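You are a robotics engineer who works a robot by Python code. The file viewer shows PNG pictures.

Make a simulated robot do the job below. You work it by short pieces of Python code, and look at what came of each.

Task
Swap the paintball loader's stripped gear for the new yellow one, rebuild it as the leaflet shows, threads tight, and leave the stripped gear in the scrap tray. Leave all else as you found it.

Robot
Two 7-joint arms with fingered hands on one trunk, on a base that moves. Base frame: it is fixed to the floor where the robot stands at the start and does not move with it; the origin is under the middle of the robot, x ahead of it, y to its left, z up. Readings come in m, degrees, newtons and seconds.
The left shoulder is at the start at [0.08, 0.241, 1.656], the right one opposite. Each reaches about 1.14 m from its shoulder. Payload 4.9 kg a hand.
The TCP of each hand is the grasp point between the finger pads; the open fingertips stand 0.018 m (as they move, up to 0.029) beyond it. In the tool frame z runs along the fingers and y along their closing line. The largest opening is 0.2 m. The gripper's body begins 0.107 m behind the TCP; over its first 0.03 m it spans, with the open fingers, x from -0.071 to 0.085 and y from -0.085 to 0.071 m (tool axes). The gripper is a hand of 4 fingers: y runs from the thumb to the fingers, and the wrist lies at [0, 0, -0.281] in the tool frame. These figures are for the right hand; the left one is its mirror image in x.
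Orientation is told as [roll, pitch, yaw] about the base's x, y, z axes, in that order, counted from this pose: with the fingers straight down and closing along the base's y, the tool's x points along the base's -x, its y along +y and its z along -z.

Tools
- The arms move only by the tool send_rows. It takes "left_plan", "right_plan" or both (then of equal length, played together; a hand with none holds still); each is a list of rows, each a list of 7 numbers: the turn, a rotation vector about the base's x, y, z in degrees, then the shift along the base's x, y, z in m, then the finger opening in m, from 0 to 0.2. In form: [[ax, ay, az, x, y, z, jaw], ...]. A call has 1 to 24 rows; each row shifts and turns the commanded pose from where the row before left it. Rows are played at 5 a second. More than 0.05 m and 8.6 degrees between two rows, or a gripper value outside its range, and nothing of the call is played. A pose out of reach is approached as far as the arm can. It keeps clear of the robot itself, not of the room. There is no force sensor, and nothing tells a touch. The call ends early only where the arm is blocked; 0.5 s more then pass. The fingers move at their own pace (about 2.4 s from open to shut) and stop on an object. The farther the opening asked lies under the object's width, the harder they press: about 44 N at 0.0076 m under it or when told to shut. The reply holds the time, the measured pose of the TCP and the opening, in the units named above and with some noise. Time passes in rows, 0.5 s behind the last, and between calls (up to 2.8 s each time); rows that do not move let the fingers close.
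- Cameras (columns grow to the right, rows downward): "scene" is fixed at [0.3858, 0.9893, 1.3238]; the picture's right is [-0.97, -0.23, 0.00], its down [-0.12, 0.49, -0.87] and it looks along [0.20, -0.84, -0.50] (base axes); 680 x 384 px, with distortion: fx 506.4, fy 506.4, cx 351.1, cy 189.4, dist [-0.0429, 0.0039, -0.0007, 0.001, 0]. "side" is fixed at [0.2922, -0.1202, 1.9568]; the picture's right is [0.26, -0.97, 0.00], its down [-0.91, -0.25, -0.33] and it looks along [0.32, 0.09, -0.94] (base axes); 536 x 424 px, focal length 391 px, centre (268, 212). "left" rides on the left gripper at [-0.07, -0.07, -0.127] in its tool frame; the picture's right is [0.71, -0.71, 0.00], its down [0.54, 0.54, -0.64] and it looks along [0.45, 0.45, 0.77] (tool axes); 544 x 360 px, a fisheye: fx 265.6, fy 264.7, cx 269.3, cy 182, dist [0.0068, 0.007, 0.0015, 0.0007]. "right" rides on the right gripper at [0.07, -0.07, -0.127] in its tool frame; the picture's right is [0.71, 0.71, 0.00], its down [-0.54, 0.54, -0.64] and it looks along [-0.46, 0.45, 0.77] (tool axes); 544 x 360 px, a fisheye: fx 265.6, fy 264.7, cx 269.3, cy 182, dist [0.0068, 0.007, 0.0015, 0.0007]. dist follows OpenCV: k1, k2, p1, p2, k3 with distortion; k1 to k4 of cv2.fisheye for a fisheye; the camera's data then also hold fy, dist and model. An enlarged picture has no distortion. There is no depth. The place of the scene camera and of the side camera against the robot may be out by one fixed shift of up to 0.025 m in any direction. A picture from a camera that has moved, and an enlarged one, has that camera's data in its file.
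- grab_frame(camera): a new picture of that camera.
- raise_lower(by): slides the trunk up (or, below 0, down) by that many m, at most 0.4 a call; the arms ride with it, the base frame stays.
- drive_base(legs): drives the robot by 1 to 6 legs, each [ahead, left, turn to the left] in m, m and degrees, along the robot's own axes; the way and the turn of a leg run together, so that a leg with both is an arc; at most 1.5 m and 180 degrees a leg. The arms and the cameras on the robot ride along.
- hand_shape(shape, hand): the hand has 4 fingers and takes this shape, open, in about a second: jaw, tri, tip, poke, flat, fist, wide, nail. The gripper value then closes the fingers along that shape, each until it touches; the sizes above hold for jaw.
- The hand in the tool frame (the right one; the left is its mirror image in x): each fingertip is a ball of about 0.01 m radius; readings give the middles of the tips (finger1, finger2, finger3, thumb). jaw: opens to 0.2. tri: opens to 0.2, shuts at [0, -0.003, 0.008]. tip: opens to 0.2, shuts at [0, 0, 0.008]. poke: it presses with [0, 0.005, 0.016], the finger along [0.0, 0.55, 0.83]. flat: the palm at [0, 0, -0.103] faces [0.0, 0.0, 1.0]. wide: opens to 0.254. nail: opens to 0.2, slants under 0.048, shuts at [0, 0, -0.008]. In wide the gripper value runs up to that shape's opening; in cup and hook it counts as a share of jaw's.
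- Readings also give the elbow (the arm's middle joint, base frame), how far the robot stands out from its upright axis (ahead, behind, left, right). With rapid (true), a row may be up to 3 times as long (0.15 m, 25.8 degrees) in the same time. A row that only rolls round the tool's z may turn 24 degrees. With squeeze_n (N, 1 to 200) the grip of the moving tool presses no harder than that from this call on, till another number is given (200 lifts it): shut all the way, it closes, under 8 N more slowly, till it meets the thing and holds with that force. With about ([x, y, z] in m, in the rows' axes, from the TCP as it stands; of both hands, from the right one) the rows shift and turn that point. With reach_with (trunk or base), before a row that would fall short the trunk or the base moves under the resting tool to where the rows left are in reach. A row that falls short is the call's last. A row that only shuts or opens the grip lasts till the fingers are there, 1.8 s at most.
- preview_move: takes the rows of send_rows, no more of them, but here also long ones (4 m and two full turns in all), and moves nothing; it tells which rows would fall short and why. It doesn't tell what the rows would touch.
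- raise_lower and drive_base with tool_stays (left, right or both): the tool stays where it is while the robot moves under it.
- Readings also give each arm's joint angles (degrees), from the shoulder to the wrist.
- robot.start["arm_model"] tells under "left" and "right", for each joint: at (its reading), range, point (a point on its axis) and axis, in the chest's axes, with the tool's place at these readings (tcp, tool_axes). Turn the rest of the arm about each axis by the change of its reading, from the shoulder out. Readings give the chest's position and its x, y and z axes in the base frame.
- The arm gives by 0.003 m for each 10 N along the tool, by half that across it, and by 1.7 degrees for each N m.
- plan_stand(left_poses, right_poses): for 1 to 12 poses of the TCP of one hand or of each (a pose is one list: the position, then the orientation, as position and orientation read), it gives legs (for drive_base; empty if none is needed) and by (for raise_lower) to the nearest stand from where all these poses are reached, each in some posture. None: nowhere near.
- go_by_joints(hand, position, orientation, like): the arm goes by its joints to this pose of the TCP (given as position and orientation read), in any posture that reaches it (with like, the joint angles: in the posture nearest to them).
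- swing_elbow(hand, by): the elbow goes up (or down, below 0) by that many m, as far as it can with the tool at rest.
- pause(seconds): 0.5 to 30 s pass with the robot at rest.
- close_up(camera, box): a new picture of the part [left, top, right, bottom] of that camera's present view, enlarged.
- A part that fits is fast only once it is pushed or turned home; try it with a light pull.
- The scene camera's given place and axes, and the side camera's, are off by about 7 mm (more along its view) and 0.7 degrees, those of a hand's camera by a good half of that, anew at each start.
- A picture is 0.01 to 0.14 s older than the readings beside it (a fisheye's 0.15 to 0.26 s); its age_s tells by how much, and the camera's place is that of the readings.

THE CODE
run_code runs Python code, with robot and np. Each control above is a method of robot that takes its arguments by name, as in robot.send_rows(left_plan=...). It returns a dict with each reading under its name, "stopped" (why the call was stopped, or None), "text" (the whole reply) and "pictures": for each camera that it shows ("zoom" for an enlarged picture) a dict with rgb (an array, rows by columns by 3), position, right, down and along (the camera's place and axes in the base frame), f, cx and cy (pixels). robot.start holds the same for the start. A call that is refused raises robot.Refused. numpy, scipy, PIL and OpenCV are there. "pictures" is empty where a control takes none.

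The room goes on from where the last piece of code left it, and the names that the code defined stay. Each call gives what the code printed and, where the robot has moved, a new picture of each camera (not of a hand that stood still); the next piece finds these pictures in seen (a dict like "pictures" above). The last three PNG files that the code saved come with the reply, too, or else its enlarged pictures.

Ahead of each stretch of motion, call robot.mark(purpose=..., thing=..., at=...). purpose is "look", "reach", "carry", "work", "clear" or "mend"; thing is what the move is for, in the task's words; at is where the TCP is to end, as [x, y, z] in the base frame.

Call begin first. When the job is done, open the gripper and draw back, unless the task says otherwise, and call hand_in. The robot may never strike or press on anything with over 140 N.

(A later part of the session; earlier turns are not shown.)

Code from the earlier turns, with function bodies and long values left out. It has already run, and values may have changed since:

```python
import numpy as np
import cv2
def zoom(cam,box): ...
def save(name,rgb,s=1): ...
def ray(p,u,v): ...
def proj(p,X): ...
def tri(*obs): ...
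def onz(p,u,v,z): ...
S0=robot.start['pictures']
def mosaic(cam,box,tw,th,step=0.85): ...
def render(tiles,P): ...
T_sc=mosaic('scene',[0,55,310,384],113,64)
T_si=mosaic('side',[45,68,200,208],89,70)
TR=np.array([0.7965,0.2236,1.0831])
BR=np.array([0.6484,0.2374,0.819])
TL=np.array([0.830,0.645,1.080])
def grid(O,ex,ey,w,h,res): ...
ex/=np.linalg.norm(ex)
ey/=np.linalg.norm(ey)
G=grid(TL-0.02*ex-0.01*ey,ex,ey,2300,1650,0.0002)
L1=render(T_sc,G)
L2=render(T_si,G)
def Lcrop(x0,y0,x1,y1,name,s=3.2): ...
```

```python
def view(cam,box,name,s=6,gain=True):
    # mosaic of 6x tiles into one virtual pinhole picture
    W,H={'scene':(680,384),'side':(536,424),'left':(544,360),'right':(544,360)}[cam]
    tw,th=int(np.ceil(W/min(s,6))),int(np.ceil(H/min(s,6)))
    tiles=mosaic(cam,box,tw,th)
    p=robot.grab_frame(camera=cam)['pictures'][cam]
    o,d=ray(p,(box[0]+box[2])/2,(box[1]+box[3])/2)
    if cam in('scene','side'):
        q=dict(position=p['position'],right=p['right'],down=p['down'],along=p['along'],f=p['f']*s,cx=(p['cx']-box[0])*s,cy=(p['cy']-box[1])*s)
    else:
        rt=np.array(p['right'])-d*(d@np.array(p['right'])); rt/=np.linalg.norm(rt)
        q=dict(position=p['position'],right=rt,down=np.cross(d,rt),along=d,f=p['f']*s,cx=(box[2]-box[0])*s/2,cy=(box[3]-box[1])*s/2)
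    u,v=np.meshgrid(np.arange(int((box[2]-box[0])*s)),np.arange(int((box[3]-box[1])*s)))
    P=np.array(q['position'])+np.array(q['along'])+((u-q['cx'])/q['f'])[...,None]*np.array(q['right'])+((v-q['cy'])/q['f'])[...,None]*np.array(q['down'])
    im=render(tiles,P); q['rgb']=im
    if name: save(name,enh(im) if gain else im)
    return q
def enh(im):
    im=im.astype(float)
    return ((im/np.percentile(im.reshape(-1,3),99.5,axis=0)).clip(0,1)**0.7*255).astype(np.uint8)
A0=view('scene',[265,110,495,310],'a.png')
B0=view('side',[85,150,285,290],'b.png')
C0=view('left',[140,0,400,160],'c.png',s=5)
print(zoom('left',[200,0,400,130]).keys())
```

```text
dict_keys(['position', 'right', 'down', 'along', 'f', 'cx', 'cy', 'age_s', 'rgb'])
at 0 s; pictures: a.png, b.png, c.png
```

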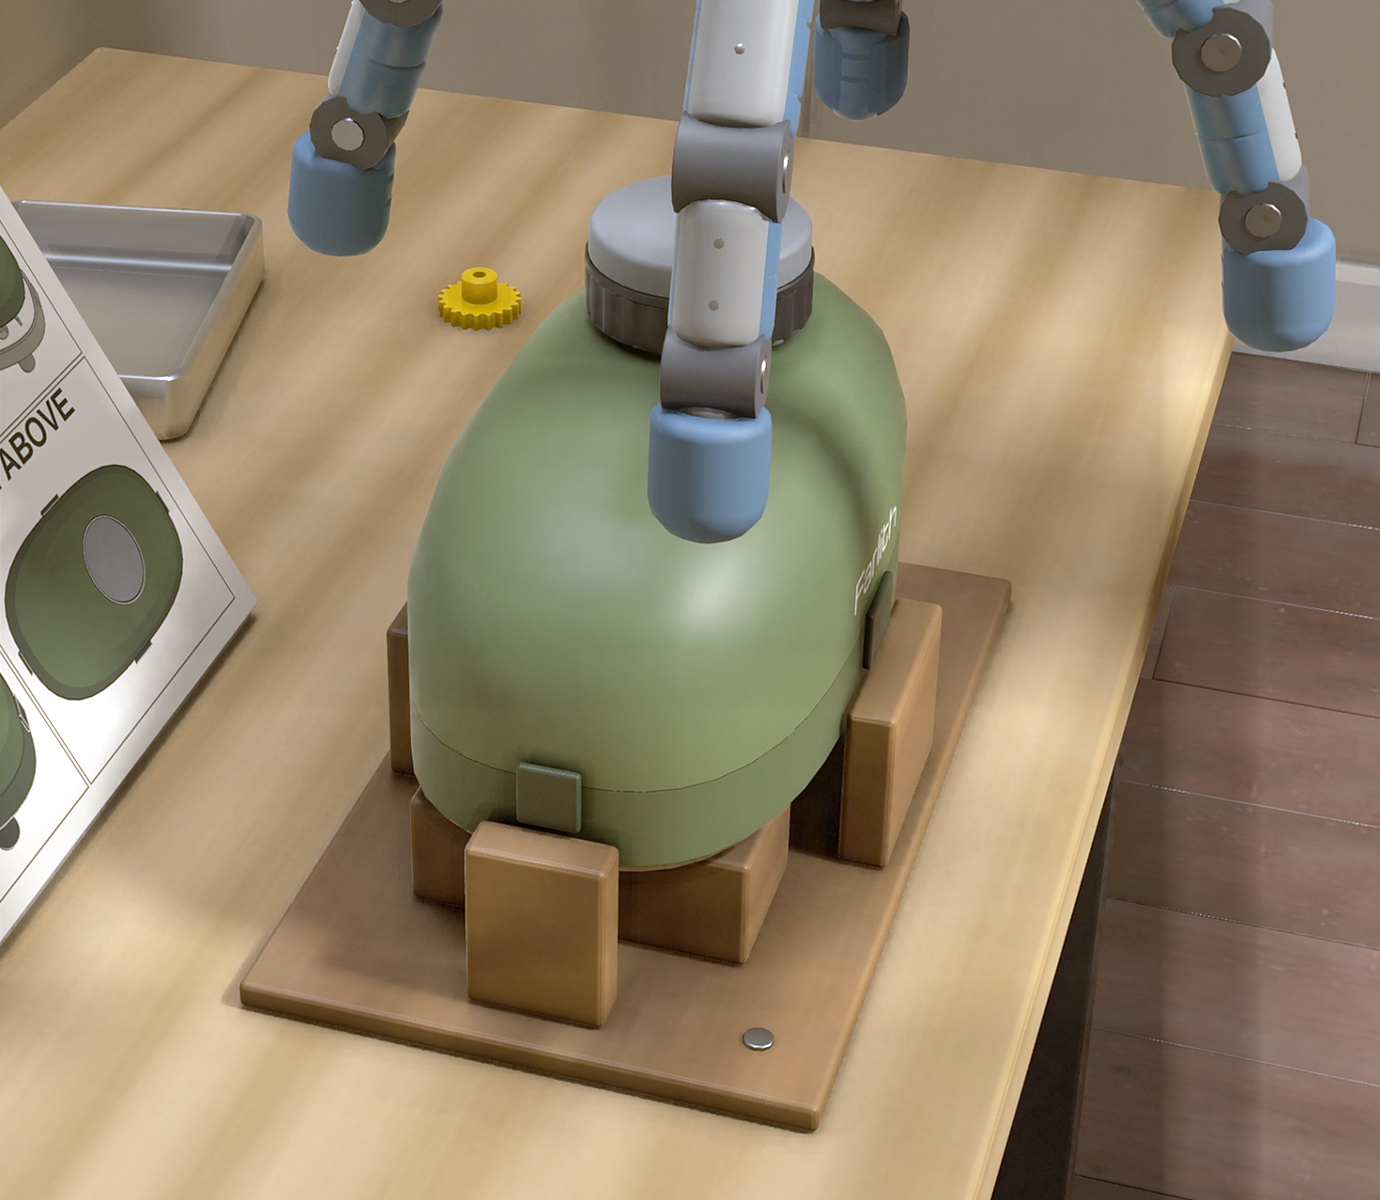

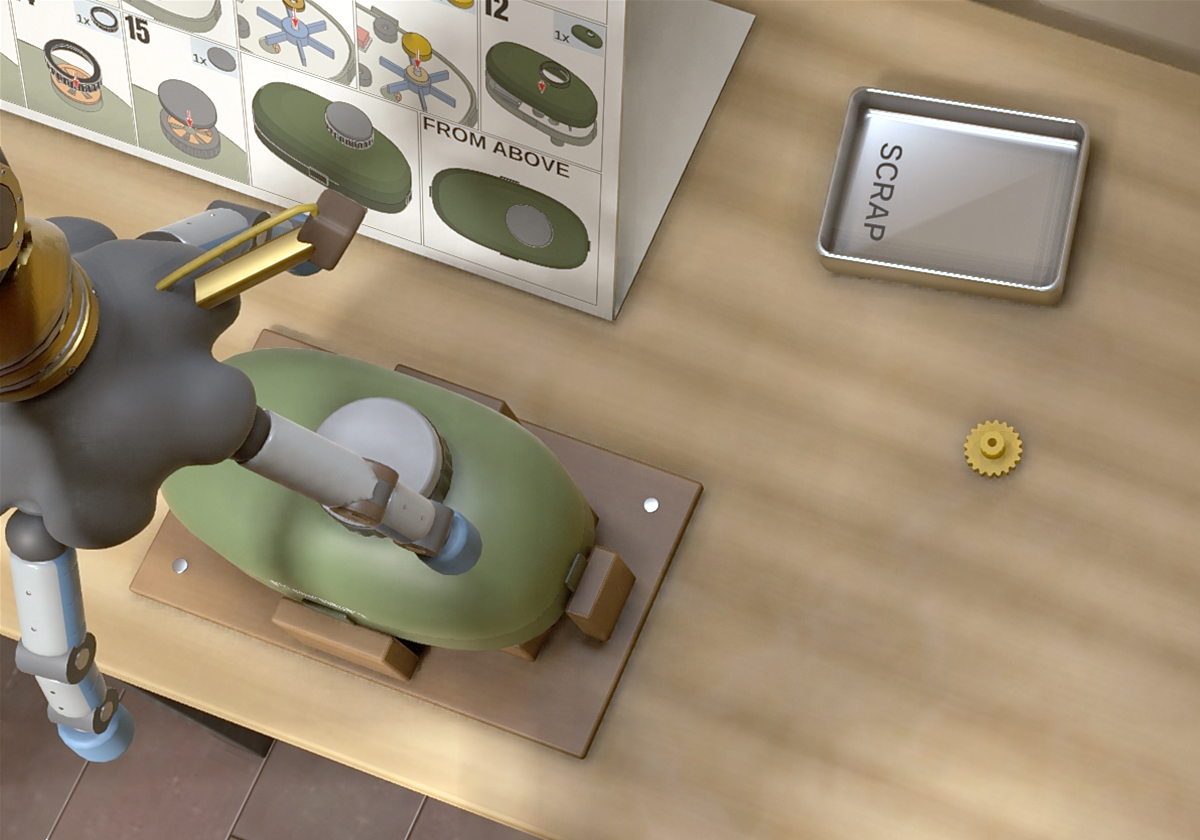

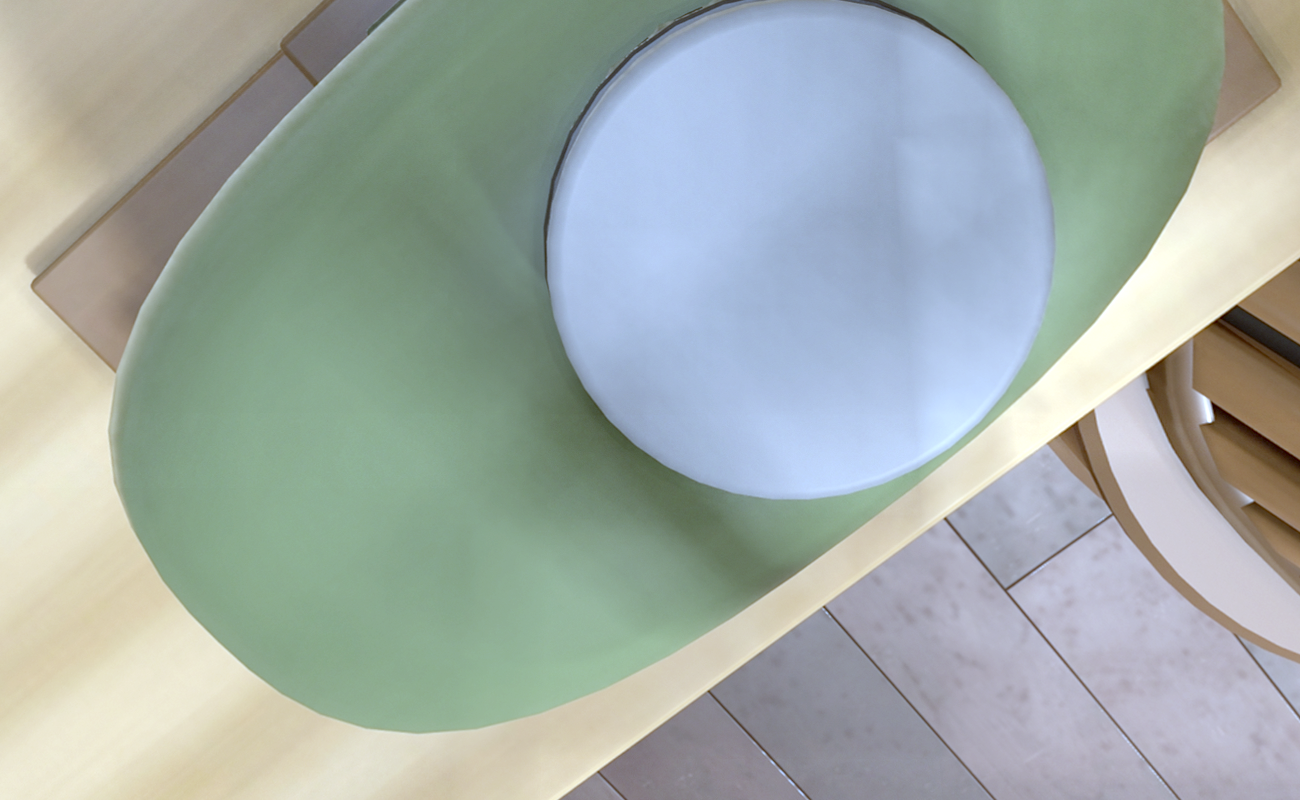

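```python
np.set_printoptions(precision=4,suppress=True,linewidth=150)
print('lid',tri((A0,700,236),(B0,378,458)),tri((A0,700,236),(C0,801,247)),tri((B0,378,458),(C0,801,247)))
print('gear',tri((A0,480,274),(B0,992,442)))
print('screw',tri((A0,758,1037),(B0,180,566)))
print('c-+',tri((A0,817,1110),(B0,130,588)))
print('c++',tri((A0,240,987),(B0,264,329)),tri((A0,240,987),(C0,32,287)))
print('c--',tri((A0,1011,582),(B0,583,755)),tri((A0,1011,582),(C0,1280,85)))
for t in robot.start['left_fingertips']:
    X=np.array(robot.start['left_position'])+np.array([-t[0],t[1],-t[2]])
    print(X,proj(A0,X),proj(B0,X))
g=robot.grab_frame(camera='left'); print(g.keys()); print(g['text'])
Z=view('scene',[300,0,500,210],'a.png')
Z2=view('left',[20,10,200,200],'b.png',s=5)
Z3=view('side',[0,160,345,345],'c.png',s=4)
```

```text
lid (array([0.5078, 0.2653, 0.9741]), [0.0003, 0.0003]) (array([0.5127, 0.2679, 0.9737]), [0.005, 0.005]) (array([0.5125, 0.2715, 0.9549]), [0.0015, 0.0015])
gear (array([0.6279, 0.0254, 0.8337]), [0.0014, 0.0014])
screw (array([0.463 , 0.4011, 0.8197]), [0.0006, 0.0006])
c-+ (array([0.4456, 0.4218, 0.8175]), [0.0001, 0.0001])
c++ (array([0.5948, 0.4099, 0.8168]), [0.0024, 0.0024]) (array([0.6017, 0.4152, 0.8227]), [0.0063, 0.0063])
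c-- (array([0.4234, 0.1744, 0.8228]), [0.0014, 0.0014]) (array([0.4263, 0.1704, 0.8175]), [0.0046, 0.0046])
[0.5948 0.3288 1.0018] [315.6878 207.6183] [296.0235 221.3982]
[0.4844 0.4391 1.0012] [665.6352 475.8342] [-37.616  388.2175]
[0.3754 0.3289 1.0017] [1209.8406  299.8363] [ 98.5272 694.8711]
[0.485  0.2192 1.0017] [816.9317  81.925 ] [442.2613 514.3733]
dict_keys(['stopped', 'text', 'taken', 'pictures'])
taken
at 0 s; pictures: a.png, b.png, c.png
```

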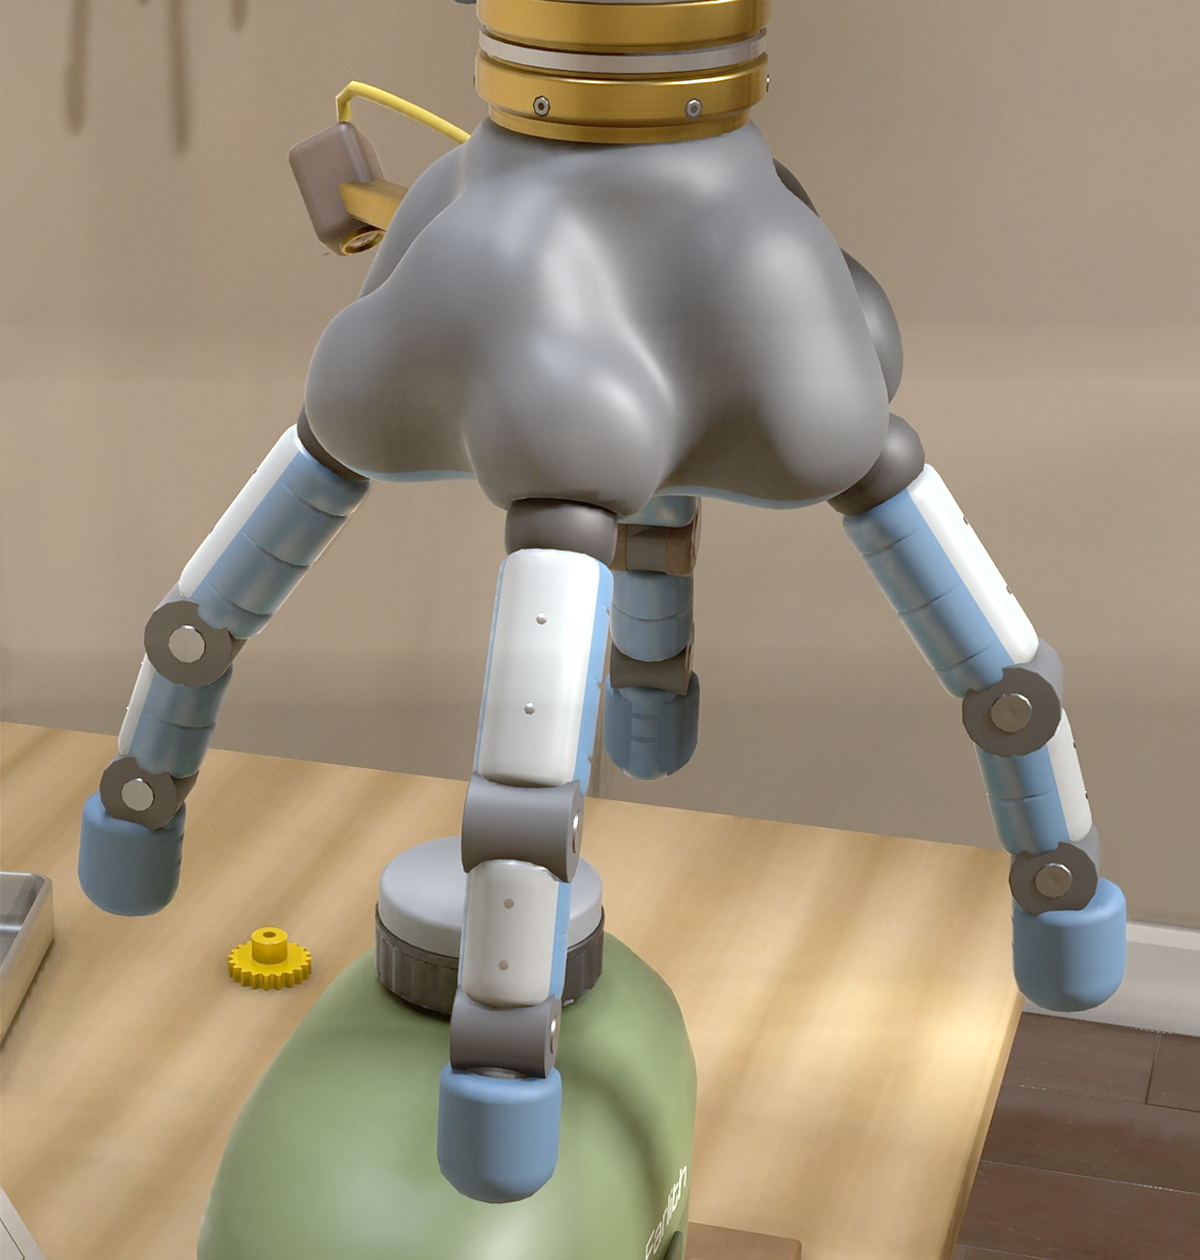

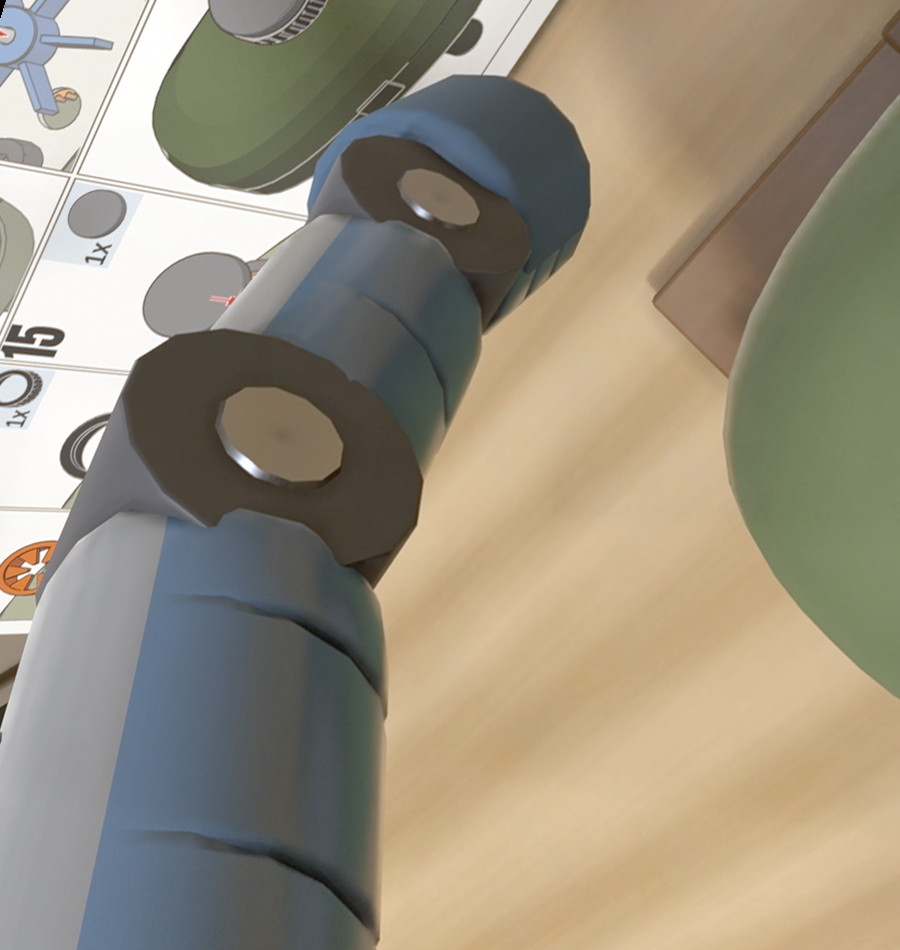

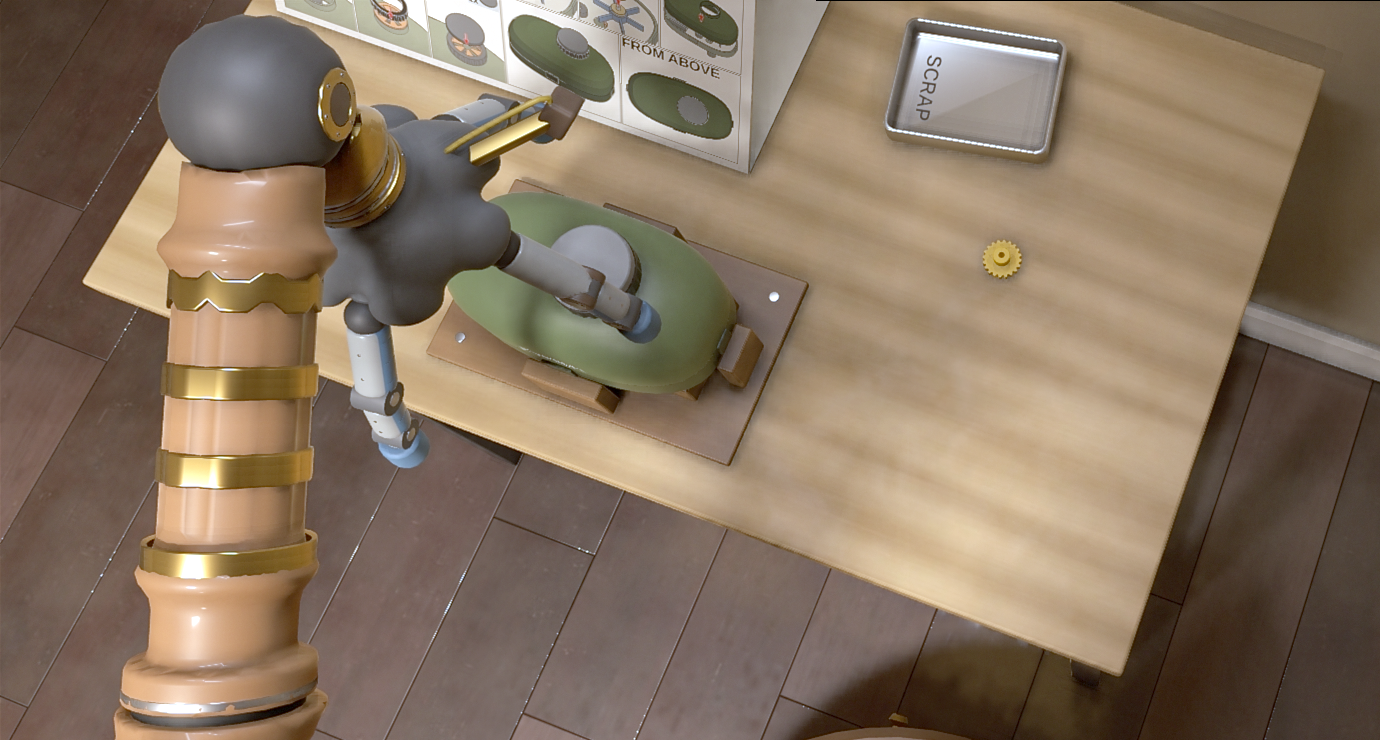

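```python
Z4=view('left',[370,10,530,170],'a.png',s=6)
Z5=view('left',[130,215,410,335],'b.png',s=5)
Z6=view('side',[420,175,536,305],'c.png',s=6)
```

```text
at 0 s; pictures: a.png, b.png, c.png
```

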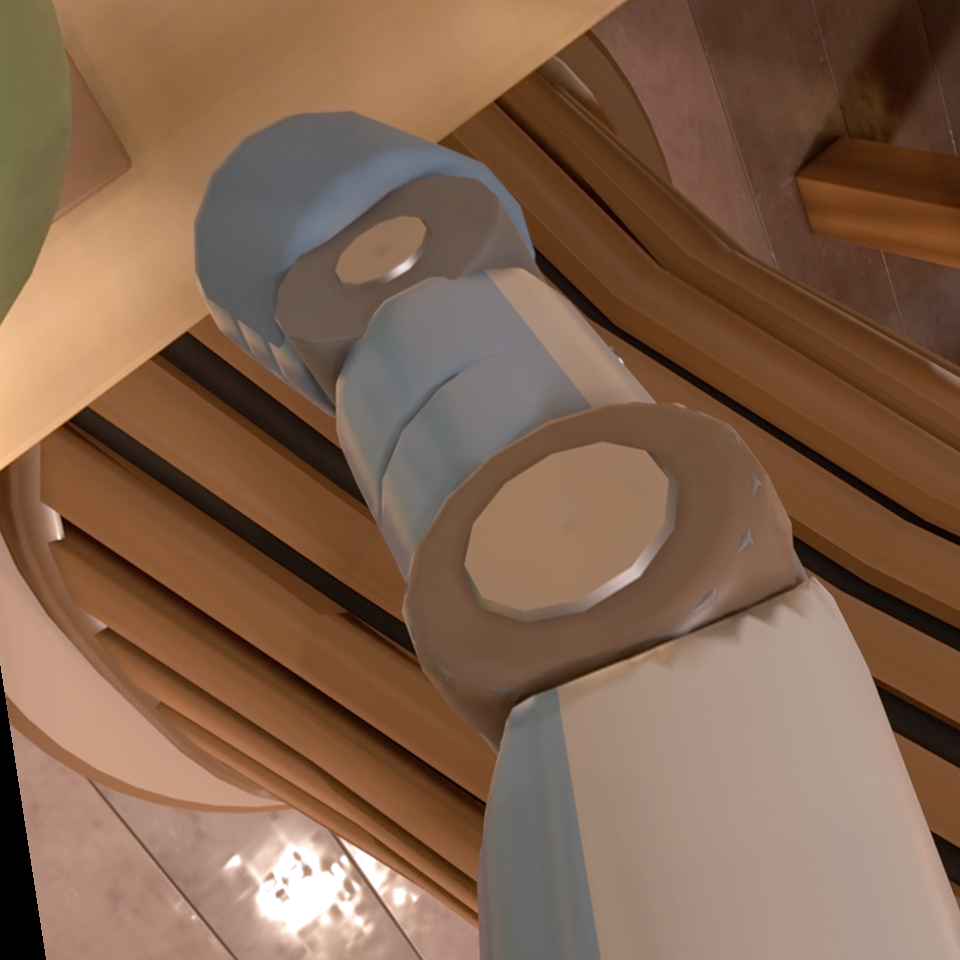

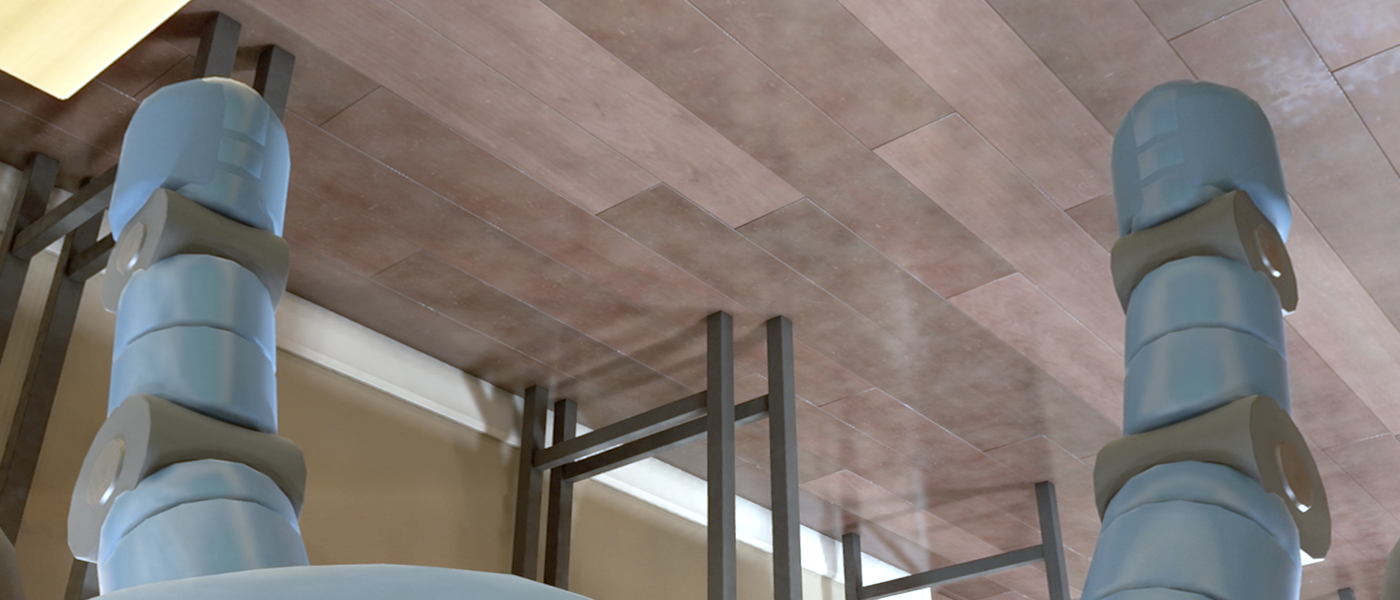

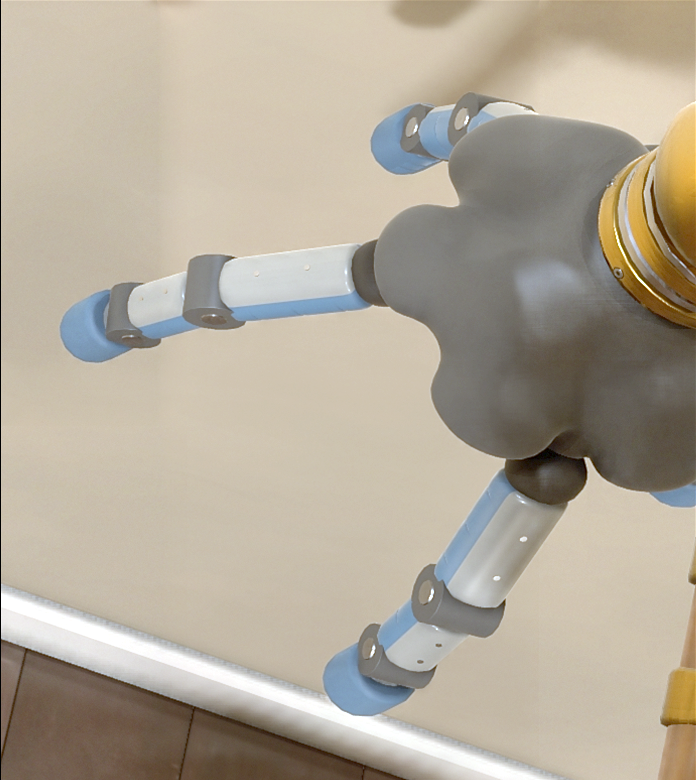

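```python
Z7=view('right',[30,15,170,155],'a.png',s=6)
Z8=view('right',[370,10,530,170],'b.png',s=6)
Z9=view('side',[75,170,185,290],'c.png',s=8)
```

```text
at 0 s; pictures: a.png, b.png, c.png
```

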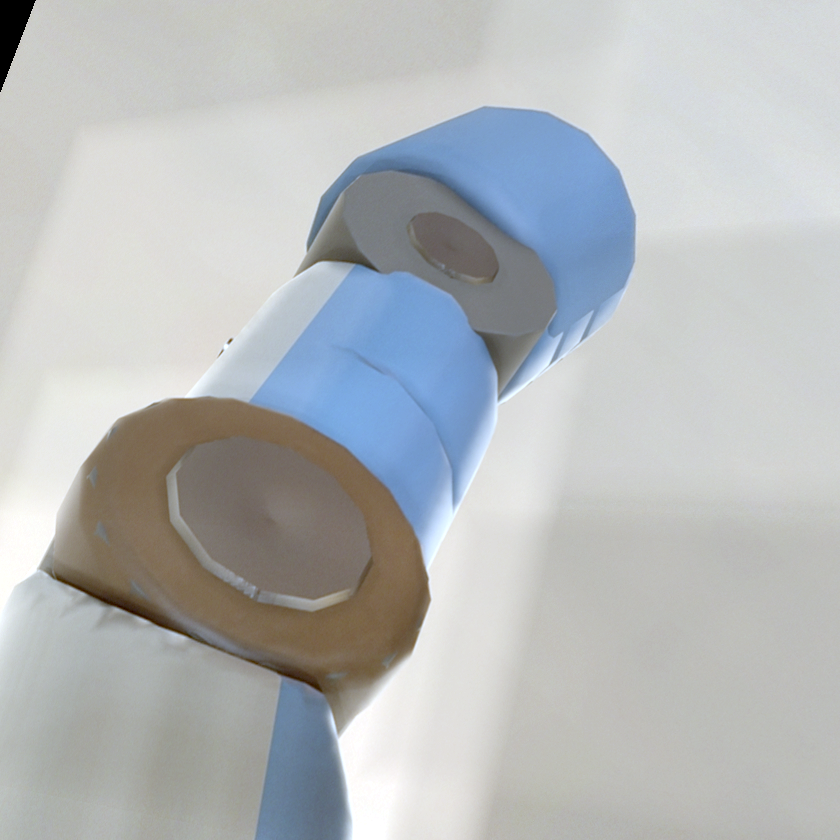

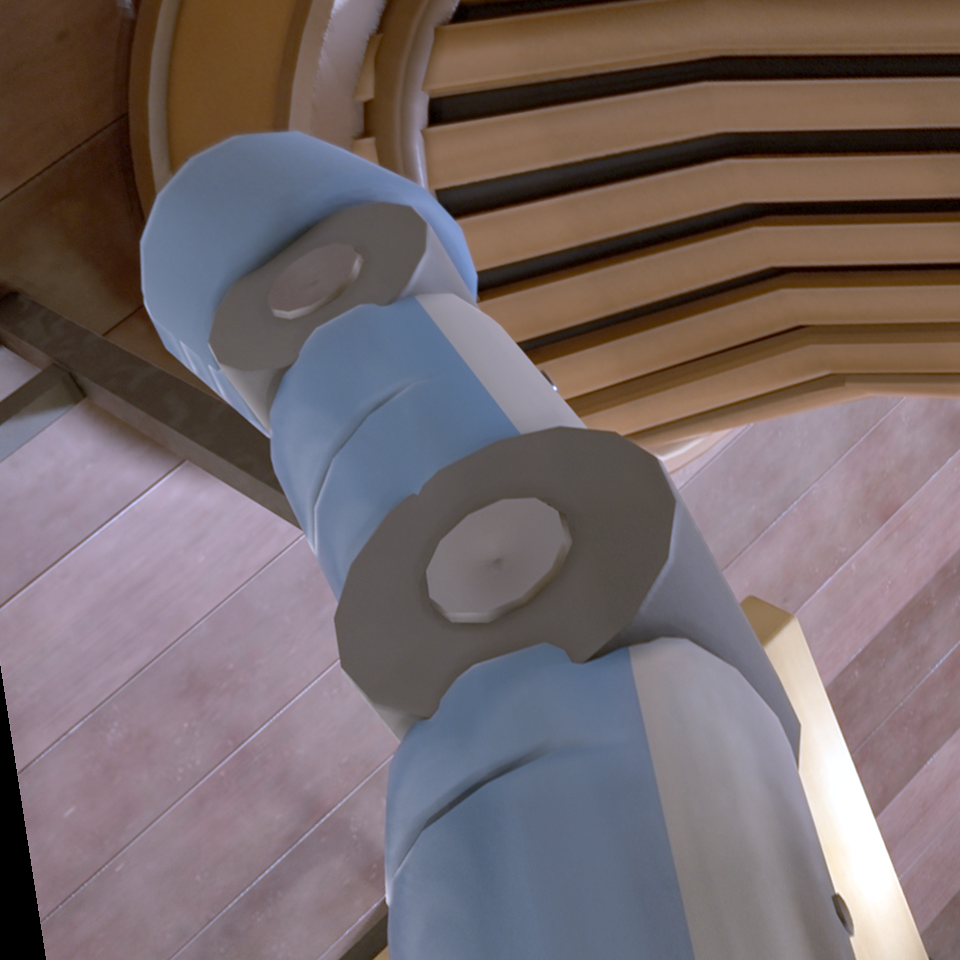

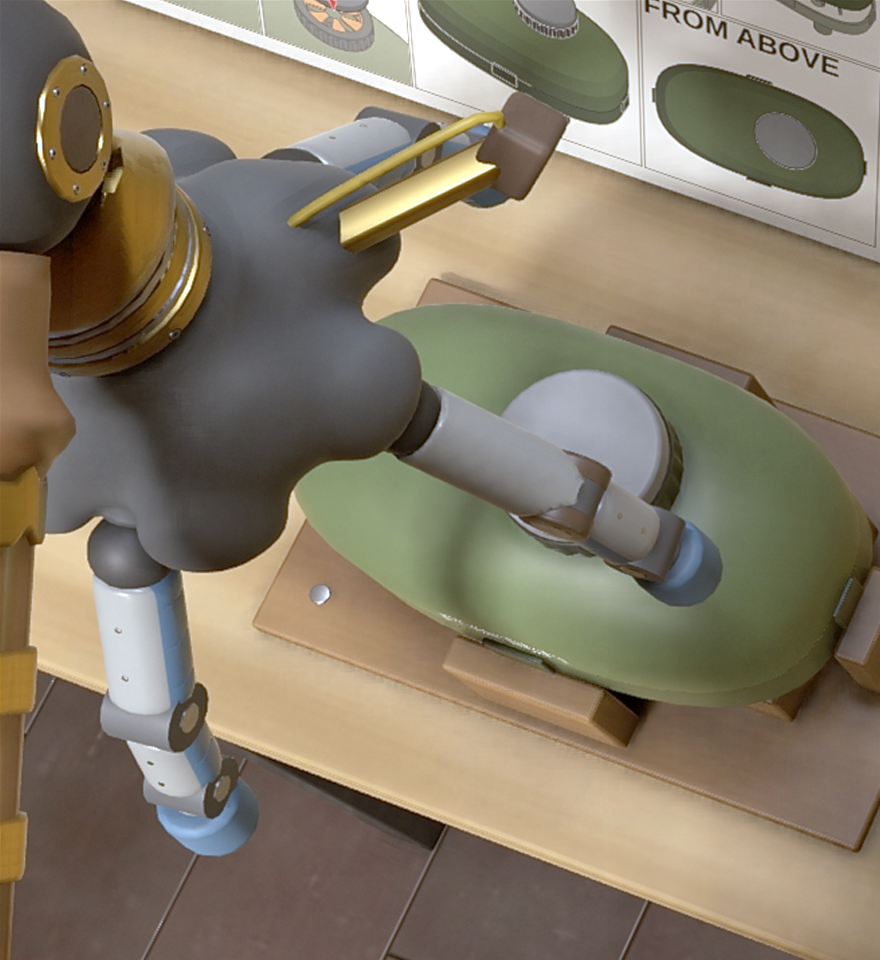

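```python
T_le=mosaic('left',[0,0,150,175],91,60)
G=grid(TL-0.02*ex-0.01*ey,ex,ey,1533,1100,0.0003)
L1=render(T_sc,G); L2=render(T_si,G); L3=render(T_le,G)
save('a.png',L3,0.8)
Z10=view('right',[300,150,544,360],'b.png',s=5)
sift=cv2.SIFT_create(4000)
def gray(im): 
    g=cv2.cvtColor(im,cv2.COLOR_RGB2GRAY); return cv2.createCLAHE(2.0,(8,8)).apply(g)
def homog(a,b,blur=1.0):
    ka,da=sift.detectAndCompute(cv2.GaussianBlur(gray(a),(0,0),blur),None); kb,db=sift.detectAndCompute(gray(b),None)
    m=[x for x,y in cv2.BFMatcher().knnMatch(da,db,k=2) if x.distance<0.75*y.distance]
    pa=np.float32([ka[x.queryIdx].pt for x in m]); pb=np.float32([kb[x.trainIdx].pt for x in m])
    H,inl=cv2.findHomography(pa,pb,cv2.RANSAC,2.0); inl=inl.ravel()>0
    e=cv2.perspectiveTransform(pa[inl][None],H)[0]-pb[inl]
    print(len(m),inl.sum(),e.std(0),pa[inl].min(0),pa[inl].max(0))
    return H,pa[inl]
H12,p12=homog(L1,L2); H13,p13=homog(L1,L3)
```

```text
1595 1258 [0.4836 0.5258] [67.2525 26.3505] [1441.605  1017.6436]
899 503 [0.3676 0.4066] [ 70.0952 521.0708] [1380.9875 1014.4937]
at 0 s; pictures: a.png, b.png
```

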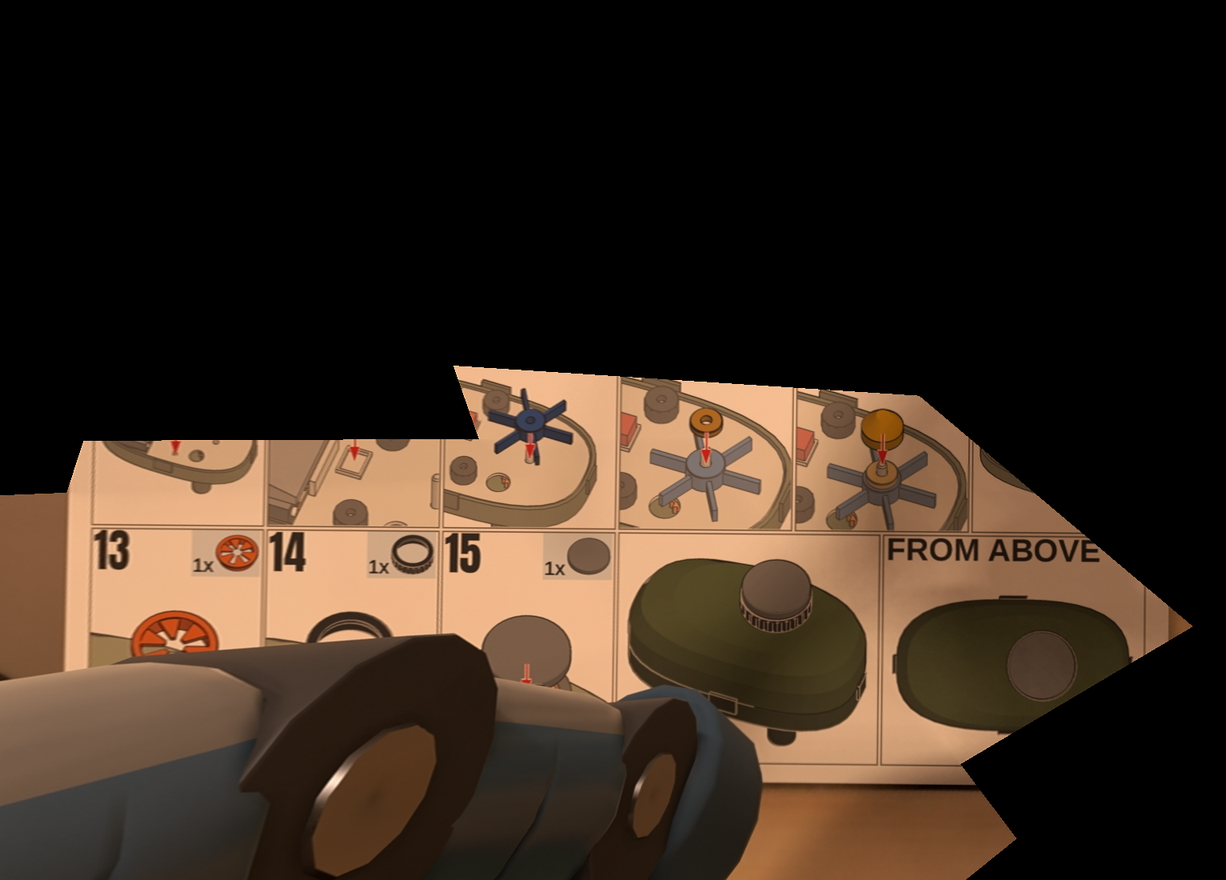

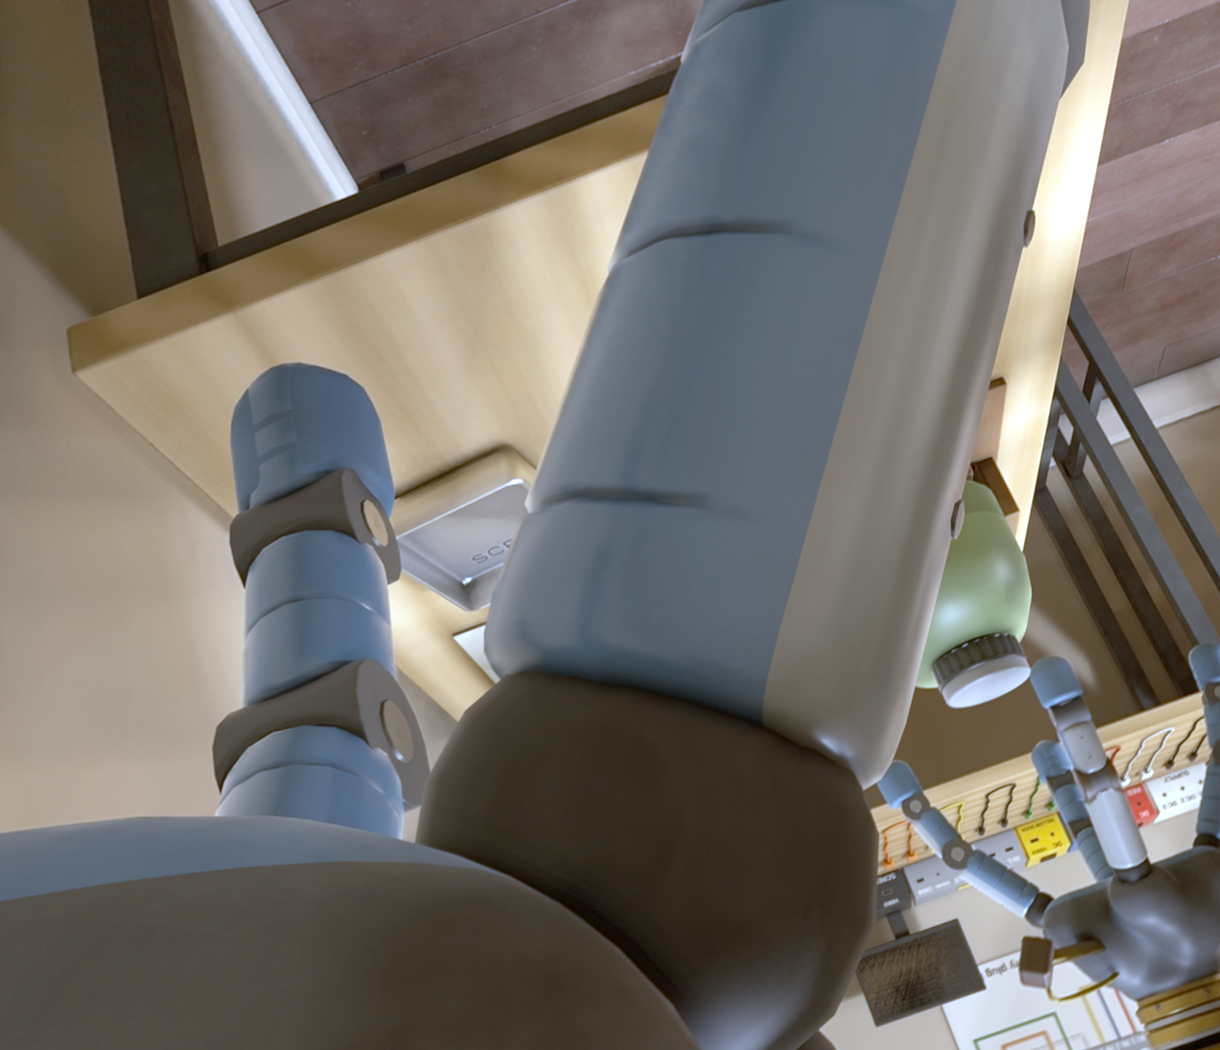

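```python
for i in range(4):
    p=robot.grab_frame(camera='left')['pictures']['left']; print(p['position'],p['along'],p['right'])
print(Z2['position'],Z4['position'],T_le[0]['position'],T_le[1]['position'], T_le[0]['along'],T_le[1]['along'])
from scipy.spatial.transform import Rotation as Rot
from scipy.optimize import least_squares
R0=np.diag([-1.,1,-1])
def Rtool(ori): return Rot.from_euler('xyz',ori,degrees=True).as_matrix()@R0
def Rcam(p): return np.array([p['right'],p['down'],p['along']],float).T
for h in('left','right'):
    Rt=Rtool(robot.start[h+'_orientation']); p=S0[h]
    print(Rt.T@(p['position']-np.array(robot.start[h+'_position'])),'\n',Rt.T@Rcam(p))
```

```text
[0.5547 0.2593 1.1375] [-0.4552  0.4552 -0.7652] [-0.7066 -0.7076 -0.0005]
[0.5547 0.2593 1.1375] [-0.4552  0.4552 -0.7652] [-0.7066 -0.7076 -0.0005]
[0.5547 0.2593 1.1375] [-0.4552  0.4552 -0.7652] [-0.7066 -0.7076 -0.0005]
[0.5547 0.2593 1.1375] [-0.4552  0.4552 -0.7652] [-0.7066 -0.7076 -0.0005]
[0.5547 0.2593 1.1375] [0.5547 0.2593 1.1375] [0.5547 0.2593 1.1375] [0.5547 0.2593 1.1375] [-0.4552  0.4552 -0.7652] [-0.4552  0.4552 -0.7652]
[-0.0693 -0.0698 -0.1281] 
 [[ 0.7078  0.5419  0.4531]
 [-0.7064  0.5426  0.4547]
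 [ 0.0005 -0.6419  0.7668]]
[ 0.071  -0.0679 -0.1287] 
 [[ 0.7071 -0.5418 -0.4544]
 [ 0.7071  0.5418  0.4544]
 [ 0.0001 -0.6426  0.7662]]
at 0 s; pictures: none, as the robot has not moved
```

```python
s40,c40=np.sin(np.radians(40)),np.cos(np.radians(40)); q2=np.sqrt(.5)
NOM={'left':(np.array([-0.07,-0.07,-0.127]),np.array([[q2,c40*q2,s40*q2],[-q2,c40*q2,s40*q2],[0,-s40,c40]])),
     'right':(np.array([0.07,-0.07,-0.127]),np.array([[q2,-c40*q2,-s40*q2],[q2,c40*q2,s40*q2],[0,-s40,c40]]))}
def orth(R):
    U,_,V=np.linalg.svd(R); return U@V
def tool_from_cam(h,p):
    Rt=orth(Rcam(p))@NOM[h][1].T
    return np.array(p['position'])-Rt@NOM[h][0],Rt
for h in('left','right'):
    t,R=tool_from_cam(h,S0[h]); print(t,robot.start[h+'_position'],Rot.from_matrix(R@R0).as_euler('xyz',degrees=True),robot.start[h+'_orientation'])
# frames: id -> (hand, pos, R)
FR={'L0':('left',)+tool_from_cam('left',S0['left']),'R0':('right',)+tool_from_cam('right',S0['right'])}
CAMR={c:orth(Rcam(S0[c])) for c in S0}
OBS=[]  # (cam, frame, dir in cam coords, point name, sigma_rad)
def ob(cam,fr,p,u,v,name,sig=2.0,Rc=None):
    o,d=ray(p,u,v); Rc=CAMR[cam] if Rc is None else Rc
    OBS.append((cam,fr,Rc.T@d,name,sig/p['f']))
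def ob3(cam,fr,X,name,sig,Rc=None,pos=None):
    d=X-(S0[cam]['position'] if pos is None else pos); d=d/np.linalg.norm(d); Rc=CAMR[cam] if Rc is None else Rc
    OBS.append((cam,fr,Rc.T@d,name,sig))
# pins: ('pin',frame,finger dir in tool (x,y), side dir in tool (x,y), joint)
def pin(fr,fb,sb,j): # base directions at zero orientation
    return ('pin',fr,(-fb[0],fb[1]),(-sb[0],sb[1]),j)
XP,XM,YP,YM=(1,0),(-1,0),(0,1),(0,-1)
for u,v,f_,s_,j in [(186,644,XP,YP,'m'),(138,794,XP,YP,'d'),(1011,712,XM,YP,'m'),(1053,881,XM,YP,'d'),(577,822,YP,XM,'m'),(554,1028,YP,XM,'d')]:
    ob('scene',None,Z,u,v,pin('L0',f_,s_,j))
ob('left','L0',Z2,439,198,pin('L0',XP,YM,'d'),4); ob('left','L0',Z2,281,434,pin('L0',XP,YM,'m'),4)
ob('left','L0',Z4,382,249,pin('L0',YM,XP,'d'),4); ob('left','L0',Z4,568,526,pin('L0',YM,XP,'t'),4)
ob('left','L0',Z5,129,248,pin('L0',YP,XP,'d'),4); ob('left','L0',Z5,104,470,pin('L0',YP,XP,'m'),4)
ob('left','L0',Z5,1271,248,pin('L0',XM,YM,'d'),4); ob('left','L0',Z5,1296,475,pin('L0',XM,YM,'m'),4)
ob('right','R0',Z7,452,245,pin('R0',YM,XM,'d'),4); ob('right','R0',Z7,272,517,pin('R0',YM,XM,'t'),4)
ob('right','R0',Z8,314,280,pin('R0',XM,YM,'d'),4); ob('right','R0',Z8,498,560,pin('R0',XM,YM,'m'),4)
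ob('right','R0',Z10,376,522,pin('R0',YP,XM,'d'),4); ob('right','R0',Z10,398,729,pin('R0',YP,XM,'m'),4)
ob('right','R0',Z10,914,806,pin('L0',XP,YM,'d'),2); ob('right','R0',Z10,957,854,pin('L0',XP,YM,'m'),2); ob('right','R0',Z10,1215,691,pin('L0',XM,YM,'d'),2)
for u,v,f_,s_,j in [(411,127,XP,YP,'d'),(461,118,XP,YP,'m'),(131,338,YP,XM,'d'),(212,319,YP,XM,'m'),(370,647,XM,YP,'d'),(426,593,XM,YP,'m')]:
    ob('side',None,Z6,u,v,pin('R0',f_,s_,j))
ob('side',None,Z9,222,789,pin('L0',XM,YM,'d'),2.5); ob('side',None,Z9,191,716,pin('L0',XM,YM,'m'),2.5)
ob('scene',None,A0,480,274,'gear0'); ob('side',None,B0,992,442,'gear0')
ob('scene',None,A0,758,1037,'screw1'); ob('side',None,B0,180,566,'screw1')
ob('scene',None,A0,818,1111,'c-+',3); ob('side',None,B0,130,588,'c-+',3)
ob('scene',None,A0,240,987,'c++',3); ob('side',None,B0,264,329,'c++',3); ob('left','L0',C0,32,287,'c++',3)
ob('scene',None,A0,1011,582,'c--',3); ob('side',None,B0,583,755,'c--',3); ob('left','L0',C0,1280,85,'c--',3); ob('right','R0',Z10,1005,380,'c--',3)
ob('scene',None,A0,95,47,'t+-',3); ob('side',None,Z3,1323,70,'t+-',3); ob('right','R0',Z10,73,372,'t+-',3)
ob('side',None,Z3,83,283,'t-+',2); ob('left','L0',Z5,62,100,'t-+',3)
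LO=TL-0.02*ex-0.01*ey
def LP(uv): return LO+ex*uv[0]*0.0003+ey*uv[1]*0.0003
def hp(H,uv): return cv2.perspectiveTransform(np.float64([[uv]]),H)[0,0]
for i,uv in enumerate([(100,130),(750,130),(1400,130),(100,600),(750,600),(1300,650),(100,980),(800,900),(1300,900)]):
    n='leaf%d'%i
    ob3('scene',None,LP(uv),n,0.0002); ob3('side',None,LP(hp(H12,uv)),n,0.0002)
    if i in(3,4,5,7,8): ob3('left','L0',LP(hp(H13,uv)),n,0.0004)
CAMS=['scene','side','left','right']
CAL={c:np.zeros(6) for c in CAMS}
def rv(w): return Rot.from_rotvec(w).as_matrix()
def campose(cam,cal,tool=None):
    if cam in('scene','side'): return S0[cam]['position']+cal[:3], CAMR[cam]@rv(cal[3:])
    t,R=tool
    return t+R@(NOM[cam][0]+cal[:3]), R@NOM[cam][1]@rv(cal[3:])
PTS={}
FSIG=(0.0004,np.radians(0.08))
def BA(verbose=True):
    global PING
    names=sorted({o[3] for o in OBS if isinstance(o[3],str)}); frs=list(FR)
    for n in names:
        if n not in PTS:
            A=np.zeros((3,3)); b=np.zeros(3)
            for cam,fr,d,nn,sg in OBS:
                if nn==n:
                    o,R=campose(cam,CAL[cam],FR[fr][1:] if fr else None); dd=R@d; M=np.eye(3)-np.outer(dd,dd); A+=M; b+=M@o
            PTS[n]=np.linalg.solve(A+1e-9*np.eye(3),b)
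    x0=np.concatenate([np.concatenate([CAL[c] for c in CAMS]),[0.11,0.011,-0.012,0.095,0.012,-0.048,0.013],np.zeros(6*len(frs))]+[PTS[n] for n in names])
    def unpack(x):
        cal={c:x[6*i:6*i+6] for i,c in enumerate(CAMS)}; g=x[24:31]
        fr={}
        for i,f in enumerate(frs):
            e=x[31+6*i:37+6*i]; fr[f]=(FR[f][1]+e[:3],rv(e[3:])@FR[f][2])
        k=31+6*len(frs); pts={n:x[k+3*i:k+3*i+3] for i,n in enumerate(names)}
        return cal,g,fr,pts
    def res(x):
        cal,g,fr,pts=unpack(x); out=[]; cp={}
        for cam,f,d,n,sg in OBS:
            if (cam,f) not in cp: cp[cam,f]=campose(cam,cal[cam],fr[f] if f else None)
            o,R=cp[cam,f]
            if isinstance(n,str): X=pts[n]
            else:
                _,ff,fd,sd,j=n; r_,w_,z_={'d':g[:3],'m':g[3:6],'t':(g[3],g[6],g[5])}[j]
                X=fr[ff][0]+fr[ff][1]@np.array([fd[0]*r_+sd[0]*w_,fd[1]*r_+sd[1]*w_,z_])
            e=R.T@(X-o); e/=np.linalg.norm(e); out.append((e-d)/sg)
        for c in CAMS:
            s=(0.012,np.radians(0.7)) if c in('scene','side') else (0.003,np.radians(0.4))
            out.append(cal[c][:3]/s[0]); out.append(cal[c][3:]/s[1])
        for i in range(len(frs)):
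            e=x[31+6*i:37+6*i]; out.append(e[:3]/FSIG[0]); out.append(e[3:]/FSIG[1])
        return np.concatenate(out)
    s=least_squares(res,x0,loss='soft_l1',f_scale=2,x_scale=0.001)
    cal,g,fr,pts=unpack(s.x); CAL.update(cal); PTS.update(pts); PING=g
    cov=np.linalg.pinv(s.jac.T@s.jac); sd=np.sqrt(np.diag(cov))
    for i,c in enumerate(CAMS): print(c,cal[c][:3]*1000,np.degrees(cal[c][3:]),'sd',sd[6*i:6*i+3]*1000)
    print('pin geometry',g)
    rr=np.linalg.norm(res(s.x)[:3*len(OBS)].reshape(-1,3),axis=1); print('rms',np.sqrt((rr**2).mean()))
    for o,e in zip(OBS,rr):
        if e>2.5: print('  ',o[0],o[1],o[3],round(e,1))
    if verbose:
        for n in names: print(n,pts[n])
    return fr
fr=BA()
```

```text
[0.4846 0.3294 1.0106] [0.4851, 0.3292, 1.0096] [0.0734 0.031  0.0389] [0.1, 0.1, 0.1]
[ 0.6614 -0.5411  1.0924] [0.6624, -0.5432, 1.0907] [ 0.0875  0.1073 -0.0002] [0.1, 0.1, 0.0]
scene [  8.8398 -12.83     1.7662] [-0.111  -0.2512  0.1586] sd [1.3993 1.565  2.8669]
side [ 4.8166 -0.2892 15.3132] [ 0.2933 -0.1148  0.1244] sd [2.5031 2.9306 2.4334]
left [2.6816 3.11   1.8168] [-0.0948 -0.0288 -0.0055] sd [0.3794 0.3127 2.1575]
right [ 0.9448  2.69   -0.8299] [-0.0397 -0.0868  0.1992] sd [0.4178 0.2777 2.1554]
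pin geometry [ 0.1064  0.0101 -0.0233  0.0926  0.011  -0.0624  0.0114]
rms 0.703755875997089
c++ [0.6034 0.4149 0.8321]
c-+ [0.4558 0.4272 0.8324]
c-- [0.4343 0.1803 0.8324]
gear0 [0.6386 0.0299 0.8419]
leaf0 [0.8215 0.6285 1.06  ]
leaf1 [0.8054 0.4376 1.0615]
leaf2 [0.7894 0.2479 1.0631]
leaf3 [0.7521 0.6346 0.9396]
leaf4 [0.7364 0.4443 0.9414]
leaf5 [0.7158 0.285  0.9304]
leaf6 [0.6965 0.6395 0.843 ]
leaf7 [0.6914 0.4341 0.8655]
leaf8 [0.6795 0.2891 0.8672]
screw1 [0.4736 0.4065 0.8344]
t+- [ 0.8617 -0.1761  0.8261]
t-+ [0.4407 0.7084 0.8251]
at 0 s; pictures: none, as the robot has not moved
```

```python
def fix(p,cam,tool=None,Rc=None):
    """corrected copy of picture p"""
    Rc=CAMR[cam] if Rc is None else Rc
    o,R=campose(cam,CAL[cam],tool); M=R@Rc.T
    q=dict(p); q['position']=o
    for k in('right','down','along'): q[k]=M@np.array(p[k])
    return q
def circ(im,q,X,rad,col=(255,0,0)):
    c=proj(q,X); d=np.linalg.norm(X-q['position']); dv=(X-q['position'])/d
    a=np.cross(dv,[0.3,0.5,0.8]); a/=np.linalg.norm(a); b=np.cross(dv,a); t=np.linspace(0,2*np.pi,60)
    P=proj(q,X+rad*(np.cos(t)[:,None]*a+np.sin(t)[:,None]*b))
    cv2.polylines(im,[np.int32(P*8)],True,col,1,cv2.LINE_AA,3)
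def poly(im,q,P,col=(255,0,0),closed=True):
    cv2.polylines(im,[np.int32(proj(q,np.array(P))*8)],closed,col,1,cv2.LINE_AA,3)
def ring(c,r,n=60):
    t=np.linspace(0,2*np.pi,n); return np.array(c)+r*np.stack([np.cos(t),np.sin(t),0*t],1)
tips=np.array([[.11,0,.008],[0,.11,.008],[-.11,0,.008],[0,-.11,.008]])
q=fix(Z,'scene'); im=enh(Z['rgb'])
for t in tips: circ(im,q,fr['L0'][0]+fr['L0'][1]@t,0.01)
save('a.png',im[650:1250],1.3)
q=fix(Z5,'left',fr['L0']); im=enh(Z5['rgb'])
for t in tips[1:3]: circ(im,q,fr['L0'][0]+fr['L0'][1]@t,0.01)
save('b.png',im[:350])
q=fix(Z10,'right',fr['R0']); im=enh(Z10['rgb'])
for t in tips: circ(im,q,fr['L0'][0]+fr['L0'][1]@t,0.01)
save('c.png',im[600:900,850:],3)
```

```text
at 0 s; pictures: a.png, b.png, c.png
```

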